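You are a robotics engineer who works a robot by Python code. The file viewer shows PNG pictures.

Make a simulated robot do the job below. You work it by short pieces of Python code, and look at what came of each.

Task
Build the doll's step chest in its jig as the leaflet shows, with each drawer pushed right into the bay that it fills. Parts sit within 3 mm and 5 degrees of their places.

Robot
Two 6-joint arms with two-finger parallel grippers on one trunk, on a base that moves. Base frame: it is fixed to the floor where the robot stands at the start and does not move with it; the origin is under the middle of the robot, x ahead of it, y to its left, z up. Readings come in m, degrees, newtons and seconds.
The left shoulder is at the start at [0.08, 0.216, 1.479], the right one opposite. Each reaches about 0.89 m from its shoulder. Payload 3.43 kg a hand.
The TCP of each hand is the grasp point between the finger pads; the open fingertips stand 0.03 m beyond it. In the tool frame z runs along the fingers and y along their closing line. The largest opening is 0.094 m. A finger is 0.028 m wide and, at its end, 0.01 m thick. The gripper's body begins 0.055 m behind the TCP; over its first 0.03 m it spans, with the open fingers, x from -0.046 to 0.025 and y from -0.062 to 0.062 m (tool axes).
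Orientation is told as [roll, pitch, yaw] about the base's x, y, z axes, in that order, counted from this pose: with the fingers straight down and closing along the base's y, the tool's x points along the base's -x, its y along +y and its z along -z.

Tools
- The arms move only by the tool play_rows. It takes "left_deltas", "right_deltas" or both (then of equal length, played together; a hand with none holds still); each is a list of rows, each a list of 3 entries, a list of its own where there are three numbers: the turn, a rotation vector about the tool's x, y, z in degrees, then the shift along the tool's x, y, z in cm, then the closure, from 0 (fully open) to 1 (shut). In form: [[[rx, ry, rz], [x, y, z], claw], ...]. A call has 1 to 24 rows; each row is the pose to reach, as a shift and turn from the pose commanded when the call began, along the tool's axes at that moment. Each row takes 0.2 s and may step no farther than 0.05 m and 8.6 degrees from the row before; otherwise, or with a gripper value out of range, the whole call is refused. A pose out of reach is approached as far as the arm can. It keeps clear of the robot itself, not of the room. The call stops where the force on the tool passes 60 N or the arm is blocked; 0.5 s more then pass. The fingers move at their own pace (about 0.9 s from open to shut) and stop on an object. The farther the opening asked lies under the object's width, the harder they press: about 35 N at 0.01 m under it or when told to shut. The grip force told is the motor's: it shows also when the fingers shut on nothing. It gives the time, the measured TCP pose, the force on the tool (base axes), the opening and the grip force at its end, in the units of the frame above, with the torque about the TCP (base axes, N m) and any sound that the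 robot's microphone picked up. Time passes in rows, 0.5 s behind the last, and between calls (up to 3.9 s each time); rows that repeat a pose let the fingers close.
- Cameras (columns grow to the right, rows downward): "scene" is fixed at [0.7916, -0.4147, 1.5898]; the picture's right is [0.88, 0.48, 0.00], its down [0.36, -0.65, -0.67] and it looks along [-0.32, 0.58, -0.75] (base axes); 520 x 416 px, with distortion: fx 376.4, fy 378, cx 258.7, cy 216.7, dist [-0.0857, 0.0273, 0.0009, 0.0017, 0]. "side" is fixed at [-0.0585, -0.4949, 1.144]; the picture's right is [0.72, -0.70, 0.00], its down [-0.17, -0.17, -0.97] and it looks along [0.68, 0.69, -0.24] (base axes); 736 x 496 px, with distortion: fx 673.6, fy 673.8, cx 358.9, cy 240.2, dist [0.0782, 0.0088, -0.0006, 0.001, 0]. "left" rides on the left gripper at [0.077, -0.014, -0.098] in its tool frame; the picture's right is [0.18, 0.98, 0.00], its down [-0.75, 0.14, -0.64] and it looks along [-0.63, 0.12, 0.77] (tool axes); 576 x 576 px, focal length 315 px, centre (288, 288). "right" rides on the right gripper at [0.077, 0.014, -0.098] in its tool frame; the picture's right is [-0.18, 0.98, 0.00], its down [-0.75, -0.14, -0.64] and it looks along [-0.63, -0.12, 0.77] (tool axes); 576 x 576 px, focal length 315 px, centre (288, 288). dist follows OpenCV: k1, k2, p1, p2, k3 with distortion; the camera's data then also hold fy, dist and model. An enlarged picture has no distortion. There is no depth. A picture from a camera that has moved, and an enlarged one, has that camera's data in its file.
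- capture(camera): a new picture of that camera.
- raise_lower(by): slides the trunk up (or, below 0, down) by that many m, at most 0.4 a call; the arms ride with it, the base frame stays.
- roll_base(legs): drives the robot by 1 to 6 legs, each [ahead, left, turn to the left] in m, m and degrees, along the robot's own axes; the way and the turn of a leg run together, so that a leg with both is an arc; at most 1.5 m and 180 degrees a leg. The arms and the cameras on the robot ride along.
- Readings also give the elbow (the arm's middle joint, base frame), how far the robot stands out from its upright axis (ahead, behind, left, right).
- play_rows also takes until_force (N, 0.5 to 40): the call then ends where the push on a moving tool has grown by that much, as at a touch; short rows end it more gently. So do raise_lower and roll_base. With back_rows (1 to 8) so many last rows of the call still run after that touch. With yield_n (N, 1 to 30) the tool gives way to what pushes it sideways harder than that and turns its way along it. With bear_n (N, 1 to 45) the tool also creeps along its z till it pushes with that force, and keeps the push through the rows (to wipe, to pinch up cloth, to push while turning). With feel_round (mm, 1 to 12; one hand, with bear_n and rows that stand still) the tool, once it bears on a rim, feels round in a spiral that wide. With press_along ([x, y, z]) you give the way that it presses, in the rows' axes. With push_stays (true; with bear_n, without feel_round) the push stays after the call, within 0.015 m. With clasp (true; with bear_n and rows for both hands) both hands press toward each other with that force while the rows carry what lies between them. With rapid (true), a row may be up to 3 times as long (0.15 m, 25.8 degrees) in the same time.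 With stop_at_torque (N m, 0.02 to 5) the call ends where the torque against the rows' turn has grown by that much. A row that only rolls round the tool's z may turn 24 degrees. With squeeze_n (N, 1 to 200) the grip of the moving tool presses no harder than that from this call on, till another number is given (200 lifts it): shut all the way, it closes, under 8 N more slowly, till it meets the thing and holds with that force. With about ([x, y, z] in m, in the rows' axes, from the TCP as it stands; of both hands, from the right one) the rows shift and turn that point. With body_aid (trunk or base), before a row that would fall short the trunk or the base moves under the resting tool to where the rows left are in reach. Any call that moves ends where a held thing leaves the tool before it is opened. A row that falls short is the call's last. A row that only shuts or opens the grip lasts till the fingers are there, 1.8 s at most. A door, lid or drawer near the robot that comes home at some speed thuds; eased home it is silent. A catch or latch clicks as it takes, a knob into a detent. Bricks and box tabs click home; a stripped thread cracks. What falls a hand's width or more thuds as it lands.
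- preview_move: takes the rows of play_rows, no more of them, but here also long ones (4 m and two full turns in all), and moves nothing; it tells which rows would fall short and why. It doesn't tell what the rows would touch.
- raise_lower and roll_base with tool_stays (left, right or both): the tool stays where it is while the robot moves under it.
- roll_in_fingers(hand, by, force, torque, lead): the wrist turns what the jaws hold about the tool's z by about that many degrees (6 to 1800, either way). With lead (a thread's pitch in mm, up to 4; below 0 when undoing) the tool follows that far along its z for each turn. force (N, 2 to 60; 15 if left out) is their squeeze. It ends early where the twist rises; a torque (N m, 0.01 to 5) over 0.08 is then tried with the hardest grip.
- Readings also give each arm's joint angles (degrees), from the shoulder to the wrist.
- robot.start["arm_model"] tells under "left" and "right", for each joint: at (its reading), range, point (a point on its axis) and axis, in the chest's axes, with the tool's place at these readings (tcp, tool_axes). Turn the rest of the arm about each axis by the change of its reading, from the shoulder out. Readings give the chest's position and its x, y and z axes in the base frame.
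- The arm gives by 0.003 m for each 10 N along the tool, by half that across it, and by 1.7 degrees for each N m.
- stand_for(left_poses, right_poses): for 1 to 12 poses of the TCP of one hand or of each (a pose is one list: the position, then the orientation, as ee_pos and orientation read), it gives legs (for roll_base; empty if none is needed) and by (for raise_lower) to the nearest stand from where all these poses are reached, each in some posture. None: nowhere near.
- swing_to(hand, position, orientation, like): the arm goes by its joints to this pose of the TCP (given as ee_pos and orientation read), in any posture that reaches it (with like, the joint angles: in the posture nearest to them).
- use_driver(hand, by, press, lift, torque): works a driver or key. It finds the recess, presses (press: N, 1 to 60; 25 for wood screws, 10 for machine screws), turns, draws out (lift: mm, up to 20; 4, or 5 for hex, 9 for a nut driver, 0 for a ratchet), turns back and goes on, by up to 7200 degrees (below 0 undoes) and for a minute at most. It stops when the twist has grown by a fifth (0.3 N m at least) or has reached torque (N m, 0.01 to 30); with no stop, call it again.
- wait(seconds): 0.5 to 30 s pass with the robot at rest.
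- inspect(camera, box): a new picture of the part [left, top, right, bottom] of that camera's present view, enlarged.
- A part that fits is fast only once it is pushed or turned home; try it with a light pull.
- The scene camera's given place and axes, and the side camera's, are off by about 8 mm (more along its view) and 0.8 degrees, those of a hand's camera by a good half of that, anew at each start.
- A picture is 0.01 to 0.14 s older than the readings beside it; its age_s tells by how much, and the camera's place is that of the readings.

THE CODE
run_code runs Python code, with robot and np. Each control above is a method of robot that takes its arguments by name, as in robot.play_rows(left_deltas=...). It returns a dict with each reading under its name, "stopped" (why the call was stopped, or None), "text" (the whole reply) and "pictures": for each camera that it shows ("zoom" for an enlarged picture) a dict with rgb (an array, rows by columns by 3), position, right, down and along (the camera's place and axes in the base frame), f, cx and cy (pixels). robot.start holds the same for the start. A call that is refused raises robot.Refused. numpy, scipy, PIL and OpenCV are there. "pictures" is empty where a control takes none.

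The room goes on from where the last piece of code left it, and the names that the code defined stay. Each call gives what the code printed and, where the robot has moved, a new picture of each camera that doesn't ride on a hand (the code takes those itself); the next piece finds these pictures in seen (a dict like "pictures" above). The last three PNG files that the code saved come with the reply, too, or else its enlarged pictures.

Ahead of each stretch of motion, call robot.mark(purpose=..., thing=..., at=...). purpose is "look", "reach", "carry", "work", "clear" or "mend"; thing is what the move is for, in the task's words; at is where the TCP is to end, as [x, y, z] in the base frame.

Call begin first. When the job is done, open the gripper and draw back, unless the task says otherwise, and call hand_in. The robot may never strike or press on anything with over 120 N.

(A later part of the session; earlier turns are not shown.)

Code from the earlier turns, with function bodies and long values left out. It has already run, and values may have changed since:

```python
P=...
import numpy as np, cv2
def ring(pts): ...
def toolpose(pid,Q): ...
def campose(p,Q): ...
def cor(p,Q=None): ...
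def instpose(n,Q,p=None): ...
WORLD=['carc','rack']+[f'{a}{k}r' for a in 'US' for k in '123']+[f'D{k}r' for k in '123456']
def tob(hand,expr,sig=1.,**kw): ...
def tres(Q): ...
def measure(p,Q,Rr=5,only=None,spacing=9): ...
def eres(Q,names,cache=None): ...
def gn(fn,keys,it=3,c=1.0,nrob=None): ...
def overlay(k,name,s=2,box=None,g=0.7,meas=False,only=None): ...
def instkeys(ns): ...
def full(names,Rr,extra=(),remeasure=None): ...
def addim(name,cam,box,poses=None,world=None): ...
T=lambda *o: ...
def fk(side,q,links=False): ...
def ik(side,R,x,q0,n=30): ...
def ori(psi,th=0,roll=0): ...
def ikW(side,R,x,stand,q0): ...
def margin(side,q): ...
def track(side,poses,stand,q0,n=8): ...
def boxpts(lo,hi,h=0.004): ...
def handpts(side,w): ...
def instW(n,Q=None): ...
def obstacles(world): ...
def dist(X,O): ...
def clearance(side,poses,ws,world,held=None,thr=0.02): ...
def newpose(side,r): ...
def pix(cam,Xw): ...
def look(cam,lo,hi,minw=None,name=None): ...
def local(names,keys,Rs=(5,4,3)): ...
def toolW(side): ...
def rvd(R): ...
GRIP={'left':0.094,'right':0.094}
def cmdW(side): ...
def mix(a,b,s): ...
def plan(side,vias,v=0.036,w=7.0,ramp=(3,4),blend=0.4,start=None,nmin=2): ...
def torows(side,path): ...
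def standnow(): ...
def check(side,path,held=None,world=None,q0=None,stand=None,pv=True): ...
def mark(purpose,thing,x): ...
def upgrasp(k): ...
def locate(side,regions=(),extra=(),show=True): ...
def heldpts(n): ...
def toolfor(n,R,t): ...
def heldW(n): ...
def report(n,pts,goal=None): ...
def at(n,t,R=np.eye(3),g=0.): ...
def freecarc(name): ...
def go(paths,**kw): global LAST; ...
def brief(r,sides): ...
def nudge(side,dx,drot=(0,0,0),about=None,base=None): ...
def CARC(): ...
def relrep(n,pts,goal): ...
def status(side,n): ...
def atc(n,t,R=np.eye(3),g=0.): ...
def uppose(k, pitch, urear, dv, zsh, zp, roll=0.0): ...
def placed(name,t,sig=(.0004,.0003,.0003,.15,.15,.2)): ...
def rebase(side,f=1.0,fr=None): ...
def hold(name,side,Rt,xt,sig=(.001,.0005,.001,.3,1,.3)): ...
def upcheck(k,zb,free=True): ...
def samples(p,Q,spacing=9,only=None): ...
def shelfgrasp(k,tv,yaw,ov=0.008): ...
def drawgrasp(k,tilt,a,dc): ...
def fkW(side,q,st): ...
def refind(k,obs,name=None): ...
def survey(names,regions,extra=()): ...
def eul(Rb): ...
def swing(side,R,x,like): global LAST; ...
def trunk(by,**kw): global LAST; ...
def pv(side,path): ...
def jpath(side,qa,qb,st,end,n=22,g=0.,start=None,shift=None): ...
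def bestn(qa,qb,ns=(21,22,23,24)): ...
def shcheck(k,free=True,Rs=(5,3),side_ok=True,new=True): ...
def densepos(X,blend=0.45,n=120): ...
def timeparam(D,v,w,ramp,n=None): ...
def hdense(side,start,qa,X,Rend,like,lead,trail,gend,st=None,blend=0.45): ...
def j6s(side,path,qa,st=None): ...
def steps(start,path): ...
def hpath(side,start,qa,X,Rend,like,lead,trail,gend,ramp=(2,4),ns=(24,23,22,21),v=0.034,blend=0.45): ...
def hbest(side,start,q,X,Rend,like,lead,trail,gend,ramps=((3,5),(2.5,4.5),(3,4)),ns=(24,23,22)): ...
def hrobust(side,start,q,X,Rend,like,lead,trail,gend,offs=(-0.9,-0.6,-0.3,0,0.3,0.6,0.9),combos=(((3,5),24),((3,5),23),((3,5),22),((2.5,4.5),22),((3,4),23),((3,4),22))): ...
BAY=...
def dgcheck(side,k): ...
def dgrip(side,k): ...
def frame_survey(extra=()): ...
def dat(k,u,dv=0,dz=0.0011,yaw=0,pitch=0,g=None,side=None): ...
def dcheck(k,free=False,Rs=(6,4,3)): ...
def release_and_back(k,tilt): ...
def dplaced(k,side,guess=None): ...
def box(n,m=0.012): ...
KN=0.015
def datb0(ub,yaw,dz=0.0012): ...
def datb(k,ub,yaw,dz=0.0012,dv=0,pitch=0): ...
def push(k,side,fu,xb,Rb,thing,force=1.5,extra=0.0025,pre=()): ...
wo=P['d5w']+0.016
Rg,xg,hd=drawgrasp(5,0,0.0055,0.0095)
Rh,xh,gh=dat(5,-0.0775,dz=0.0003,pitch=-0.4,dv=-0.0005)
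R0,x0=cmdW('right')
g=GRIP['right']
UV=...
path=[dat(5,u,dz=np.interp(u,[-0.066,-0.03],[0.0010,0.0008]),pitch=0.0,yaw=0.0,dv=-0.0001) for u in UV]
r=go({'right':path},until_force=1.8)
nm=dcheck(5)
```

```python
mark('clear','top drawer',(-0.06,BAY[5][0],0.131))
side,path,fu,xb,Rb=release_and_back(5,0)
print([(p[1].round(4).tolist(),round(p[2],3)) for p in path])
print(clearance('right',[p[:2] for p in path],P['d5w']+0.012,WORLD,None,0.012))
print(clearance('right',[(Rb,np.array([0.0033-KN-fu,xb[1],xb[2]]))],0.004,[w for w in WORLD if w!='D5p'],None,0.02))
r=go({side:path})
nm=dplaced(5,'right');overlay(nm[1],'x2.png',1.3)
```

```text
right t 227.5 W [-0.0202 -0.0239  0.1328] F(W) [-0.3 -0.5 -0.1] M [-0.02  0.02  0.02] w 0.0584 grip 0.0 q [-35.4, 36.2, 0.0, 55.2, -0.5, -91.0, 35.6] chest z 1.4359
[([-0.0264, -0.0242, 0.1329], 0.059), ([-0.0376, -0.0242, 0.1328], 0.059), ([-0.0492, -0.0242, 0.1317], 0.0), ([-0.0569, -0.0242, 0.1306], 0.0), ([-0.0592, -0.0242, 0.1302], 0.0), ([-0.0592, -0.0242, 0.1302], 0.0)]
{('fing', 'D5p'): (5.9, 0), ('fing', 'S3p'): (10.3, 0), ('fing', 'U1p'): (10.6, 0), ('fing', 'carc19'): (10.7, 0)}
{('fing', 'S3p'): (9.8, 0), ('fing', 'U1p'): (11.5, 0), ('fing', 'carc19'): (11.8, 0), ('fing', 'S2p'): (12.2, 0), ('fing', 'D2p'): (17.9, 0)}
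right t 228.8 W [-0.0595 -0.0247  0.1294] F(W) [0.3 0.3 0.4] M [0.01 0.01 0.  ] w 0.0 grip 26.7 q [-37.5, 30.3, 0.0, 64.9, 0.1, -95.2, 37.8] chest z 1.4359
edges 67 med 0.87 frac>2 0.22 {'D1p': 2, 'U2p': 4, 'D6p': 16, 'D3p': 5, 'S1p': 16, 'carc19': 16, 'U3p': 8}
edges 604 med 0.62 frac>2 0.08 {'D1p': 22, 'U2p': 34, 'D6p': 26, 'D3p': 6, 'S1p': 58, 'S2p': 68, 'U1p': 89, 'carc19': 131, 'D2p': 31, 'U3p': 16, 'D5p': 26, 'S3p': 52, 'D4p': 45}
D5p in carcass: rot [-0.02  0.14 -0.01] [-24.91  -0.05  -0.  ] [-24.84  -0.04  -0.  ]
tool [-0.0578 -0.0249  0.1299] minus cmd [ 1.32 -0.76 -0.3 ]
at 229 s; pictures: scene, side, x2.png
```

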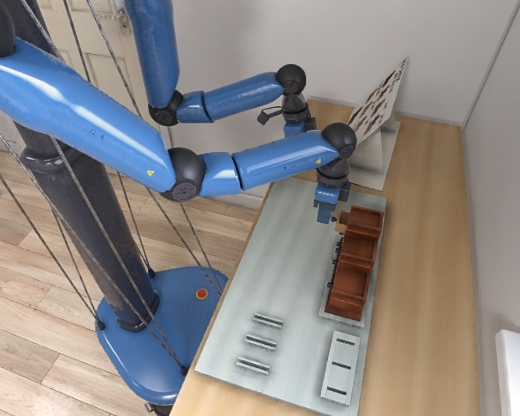

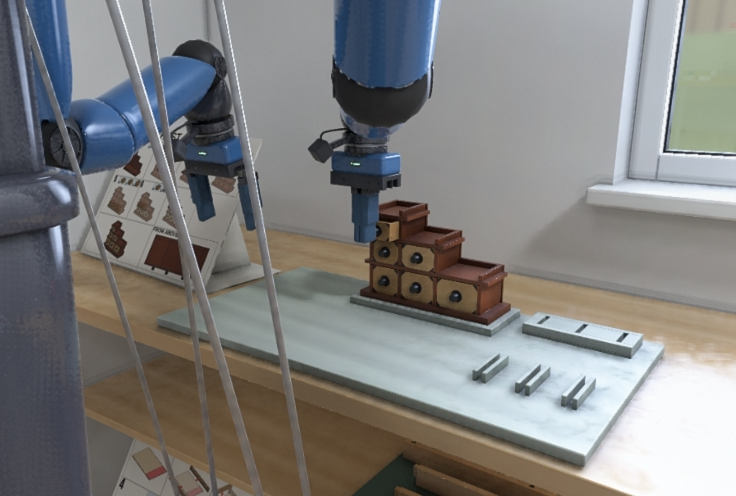

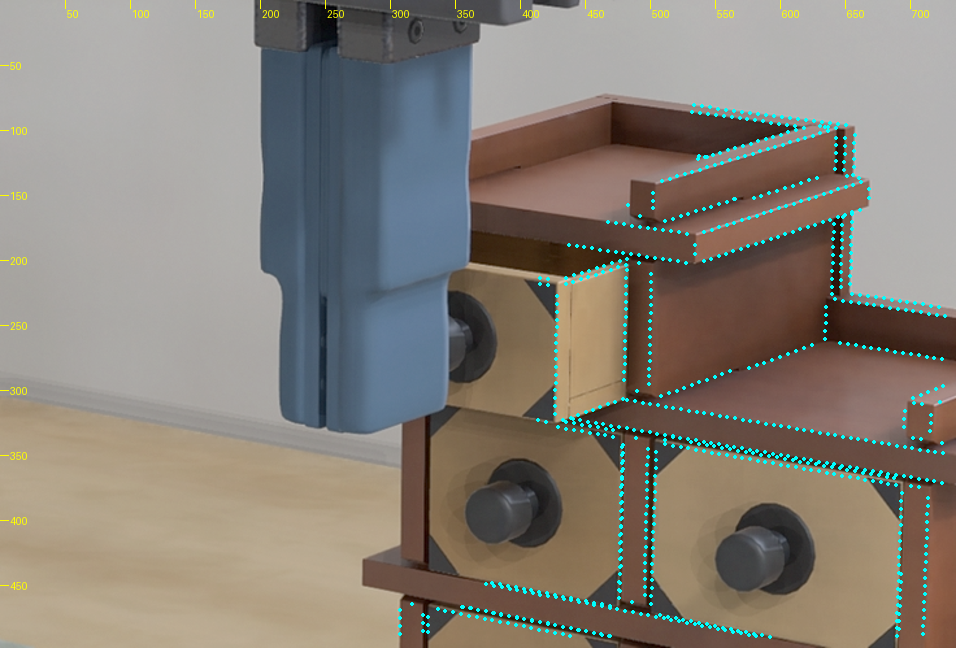

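```python
r=push(5,side,fu,xb+[0,0.0003,0],Rb,'top drawer',force=1.3,extra=0.0002)
nm=dplaced(5,'right',guess=0.0009)
overlay(nm[0],'x1.png',1.5);overlay(nm[1],'x2.png',1.3)
```

```text
expected stop u -0.0278
right t 231.6 W [-0.0279 -0.0243  0.1307] F(W) [-0.8  0.6  0.2] M [0.01 0.05 0.02] w 0.0 grip 26.9 q [-35.6, 35.7, 0.0, 55.7, 0.1, -91.4, 35.8] chest z 1.4359
NOTE ["stopped in row 10 (right hand): the force on the tool changed by as much as was asked; the commanded pose now lies on the row's line, as far along as the tool got"]
edges 0 med nan frac>2 nan {}
edges 417 med 0.58 frac>2 0.06 {'D1p': 10, 'U2p': 30, 'S1p': 15, 'S2p': 72, 'U1p': 85, 'carc19': 72, 'D2p': 24, 'D5p': 19, 'S3p': 52, 'D4p': 38}
D5p in carcass: rot [-0.02 -0.2  -0.01] [0.73 0.06 0.  ] [0.63 0.07 0.  ]
tool [-0.0279 -0.0244  0.1312] minus cmd [ 0.01 -0.56  0.93]
at 232 s; pictures: scene, side, x1.png, x2.png
```

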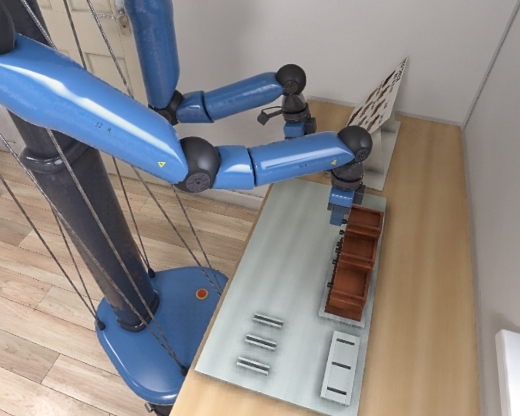

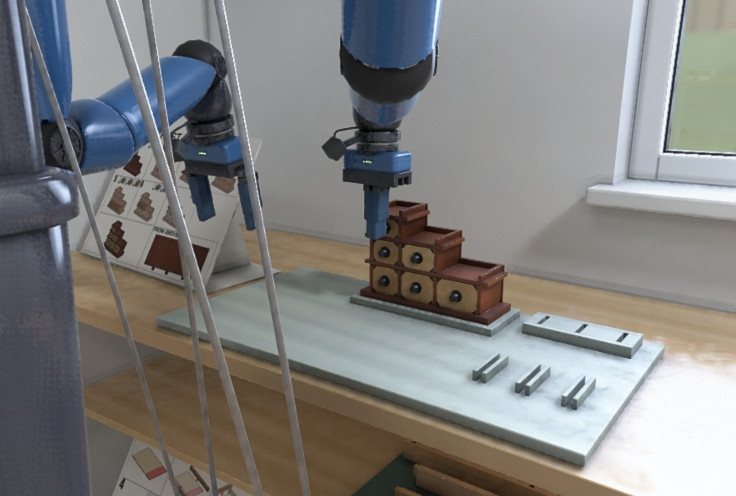

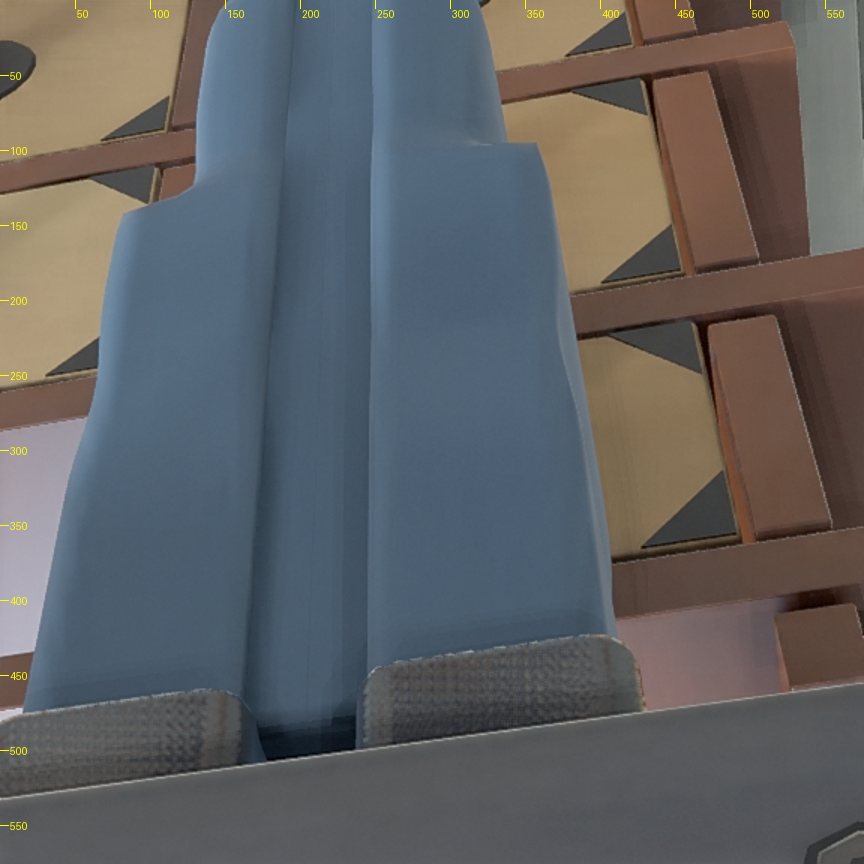

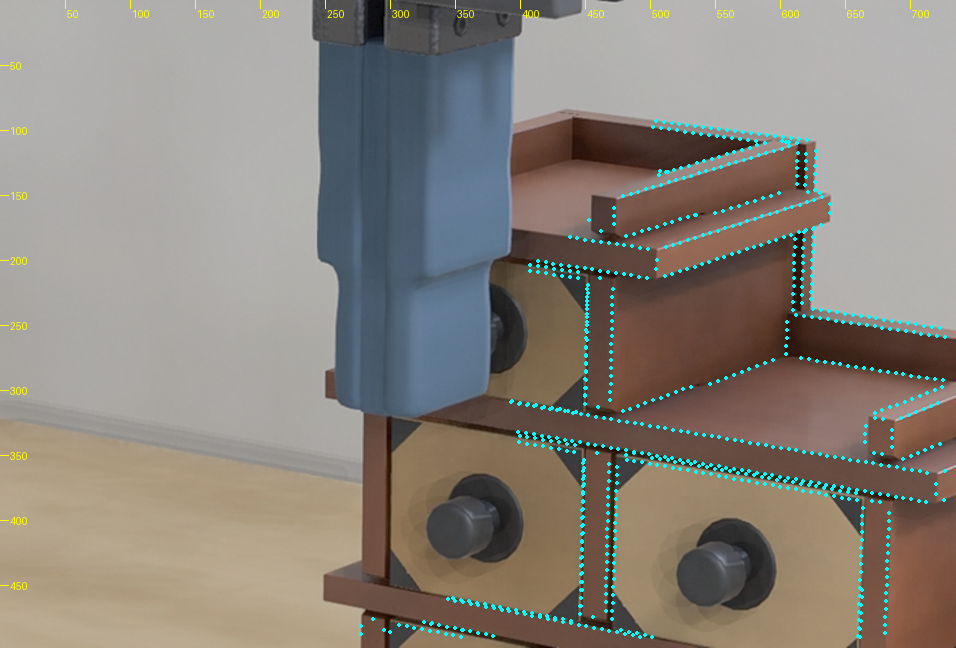

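```python
R0,x0=cmdW('right');xe=np.array([-0.09,-0.36,0.14])
path=plan('right',[(R0,x0+[-0.04,-0.002,0.001],0.),(ori(0,4),np.array([-0.105,-0.15,0.138]),0.07),(ori(0,6),xe,0.094)],v=0.034,ramp=(2,5))
q=check('right',path)
mark('clear','step chest',xe)
r=go({'right':path})
nn=frame_survey()
a=robot.inspect(camera='side',box=[335,185,535,335])['pictures']['zoom']['rgb']
from PIL import Image as _I
_I.fromarray(a).save('x1.png')
b=robot.inspect(camera='side',box=[70,120,280,300])['pictures']['zoom']['rgb'];_I.fromarray(b).save('x2.png')
c=robot.inspect(camera='scene',box=[280,195,440,335])['pictures']['zoom']['rgb'];_I.fromarray(c).save('x3.png')
```

```text
rows 14 q_end [   1.    3.    0.  105.    0. -102.   -1.] margin 11.7 err 0.0000 maxdq 10
clear {('fing', 'D5p'): (9.0, 0)}
preview: every row is in reach
right t 234.7 W [-0.0908 -0.3583  0.1395] F(W) [-0.2 -0.4 -0.6] M [-0.02  0.02  0.03] w 0.0925 grip 0.1 q [1.4, 3.2, 0.0, 105.2, 0.1, -102.4, -1.5] chest z 1.4359
edges 2464 med 0.31 frac>2 0.04 {'D1p': 71, 'U2p': 326, 'D6p': 143, 'D3p': 106, 'S1p': 365, 'S2p': 366, 'U1p': 169, 'carc20': 481, 'D2p': 44, 'D5p': 25, 'U3p': 141, 'S3p': 83, 'D4p': 144}
carcass [ 0.37 -0.1   0.01] [0.   0.   0.03]
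U1p in carcass: rot [ 0.06 -0.03 -0.12] [-0.37 -0.2   0.07] [-0.45 -0.33  0.07]
U2p in carcass: rot [ 0.2   0.01 -0.1 ] [-0.29 -0.17 -0.16] [-0.27 -0.54 -0.16]
U3p in carcass: rot [ 0.07 -0.02 -0.14] [ 0.04 -0.15 -0.14] [ 0.02 -0.22 -0.14]
S1p in carcass: rot [-0.03  0.08 -0.04] [-0.12 -0.35 -0.21] [-0.25 -0.35 -0.11]
S2p in carcass: rot [0.02 0.03 0.03] [ 0.1  -0.55 -0.24] [ 0.18 -0.55 -0.28]
S3p in carcass: rot [0.02 0.05 0.04] [-0.34 -0.27 -0.19] [-0.29 -0.27 -0.22]
D3p in carcass: rot [-0.06  1.44  0.03] [ 0.43 -0.    0.55]
D6p in carcass: rot [-0.07  1.   -0.15] [ 0.35 -0.27  0.58]
D1p in carcass: rot [-0.03  0.33 -0.13] [0.84 0.15 0.34]
D2p in carcass: rot [ 0.02 -0.1   0.01] [0.66 0.06 0.34]
D4p in carcass: rot [ 0.08 -0.68 -0.49] [ 0.63 -0.59  0.19]
D5p in carcass: rot [-0.   -0.02 -0.02] [0.87 0.13 0.18]
at 235 s; pictures: scene, side, x1.png, x2.png, x3.png
```

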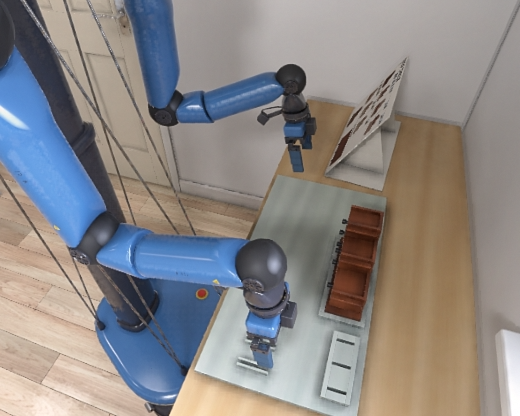

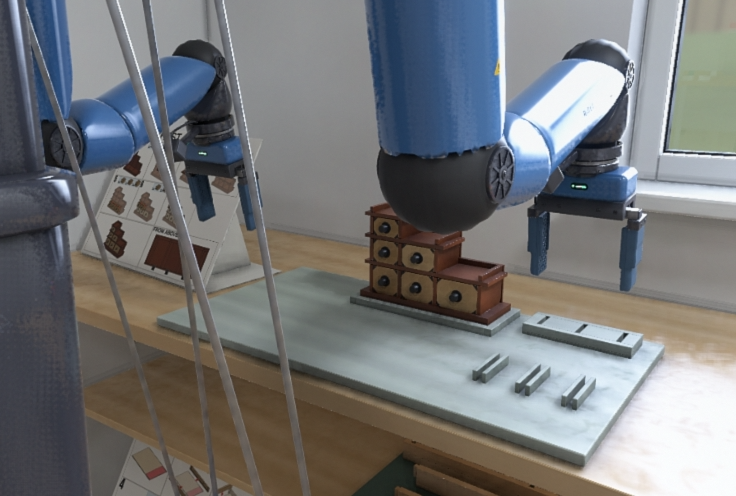

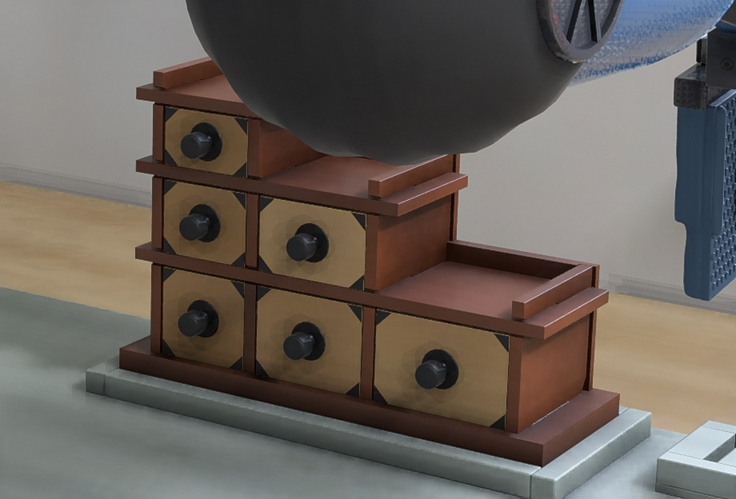

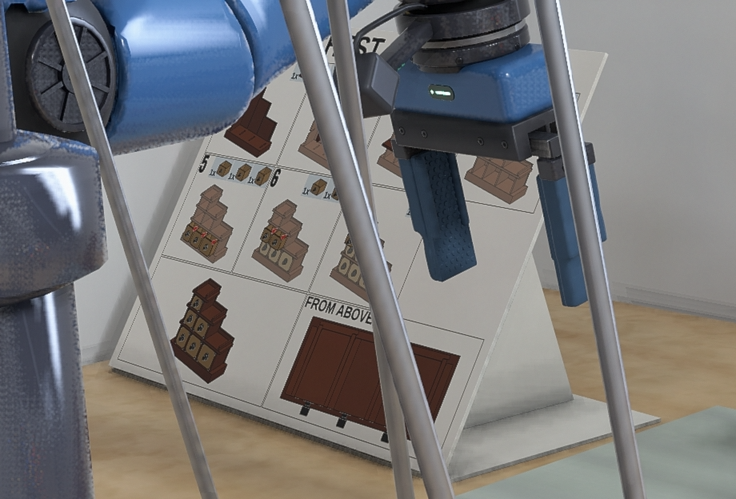

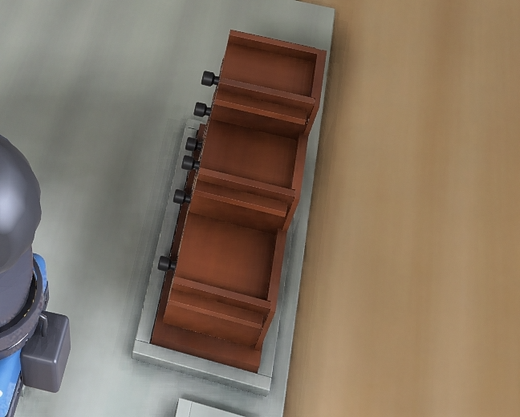

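Request:
hand_in()

```text
Handed in.
```

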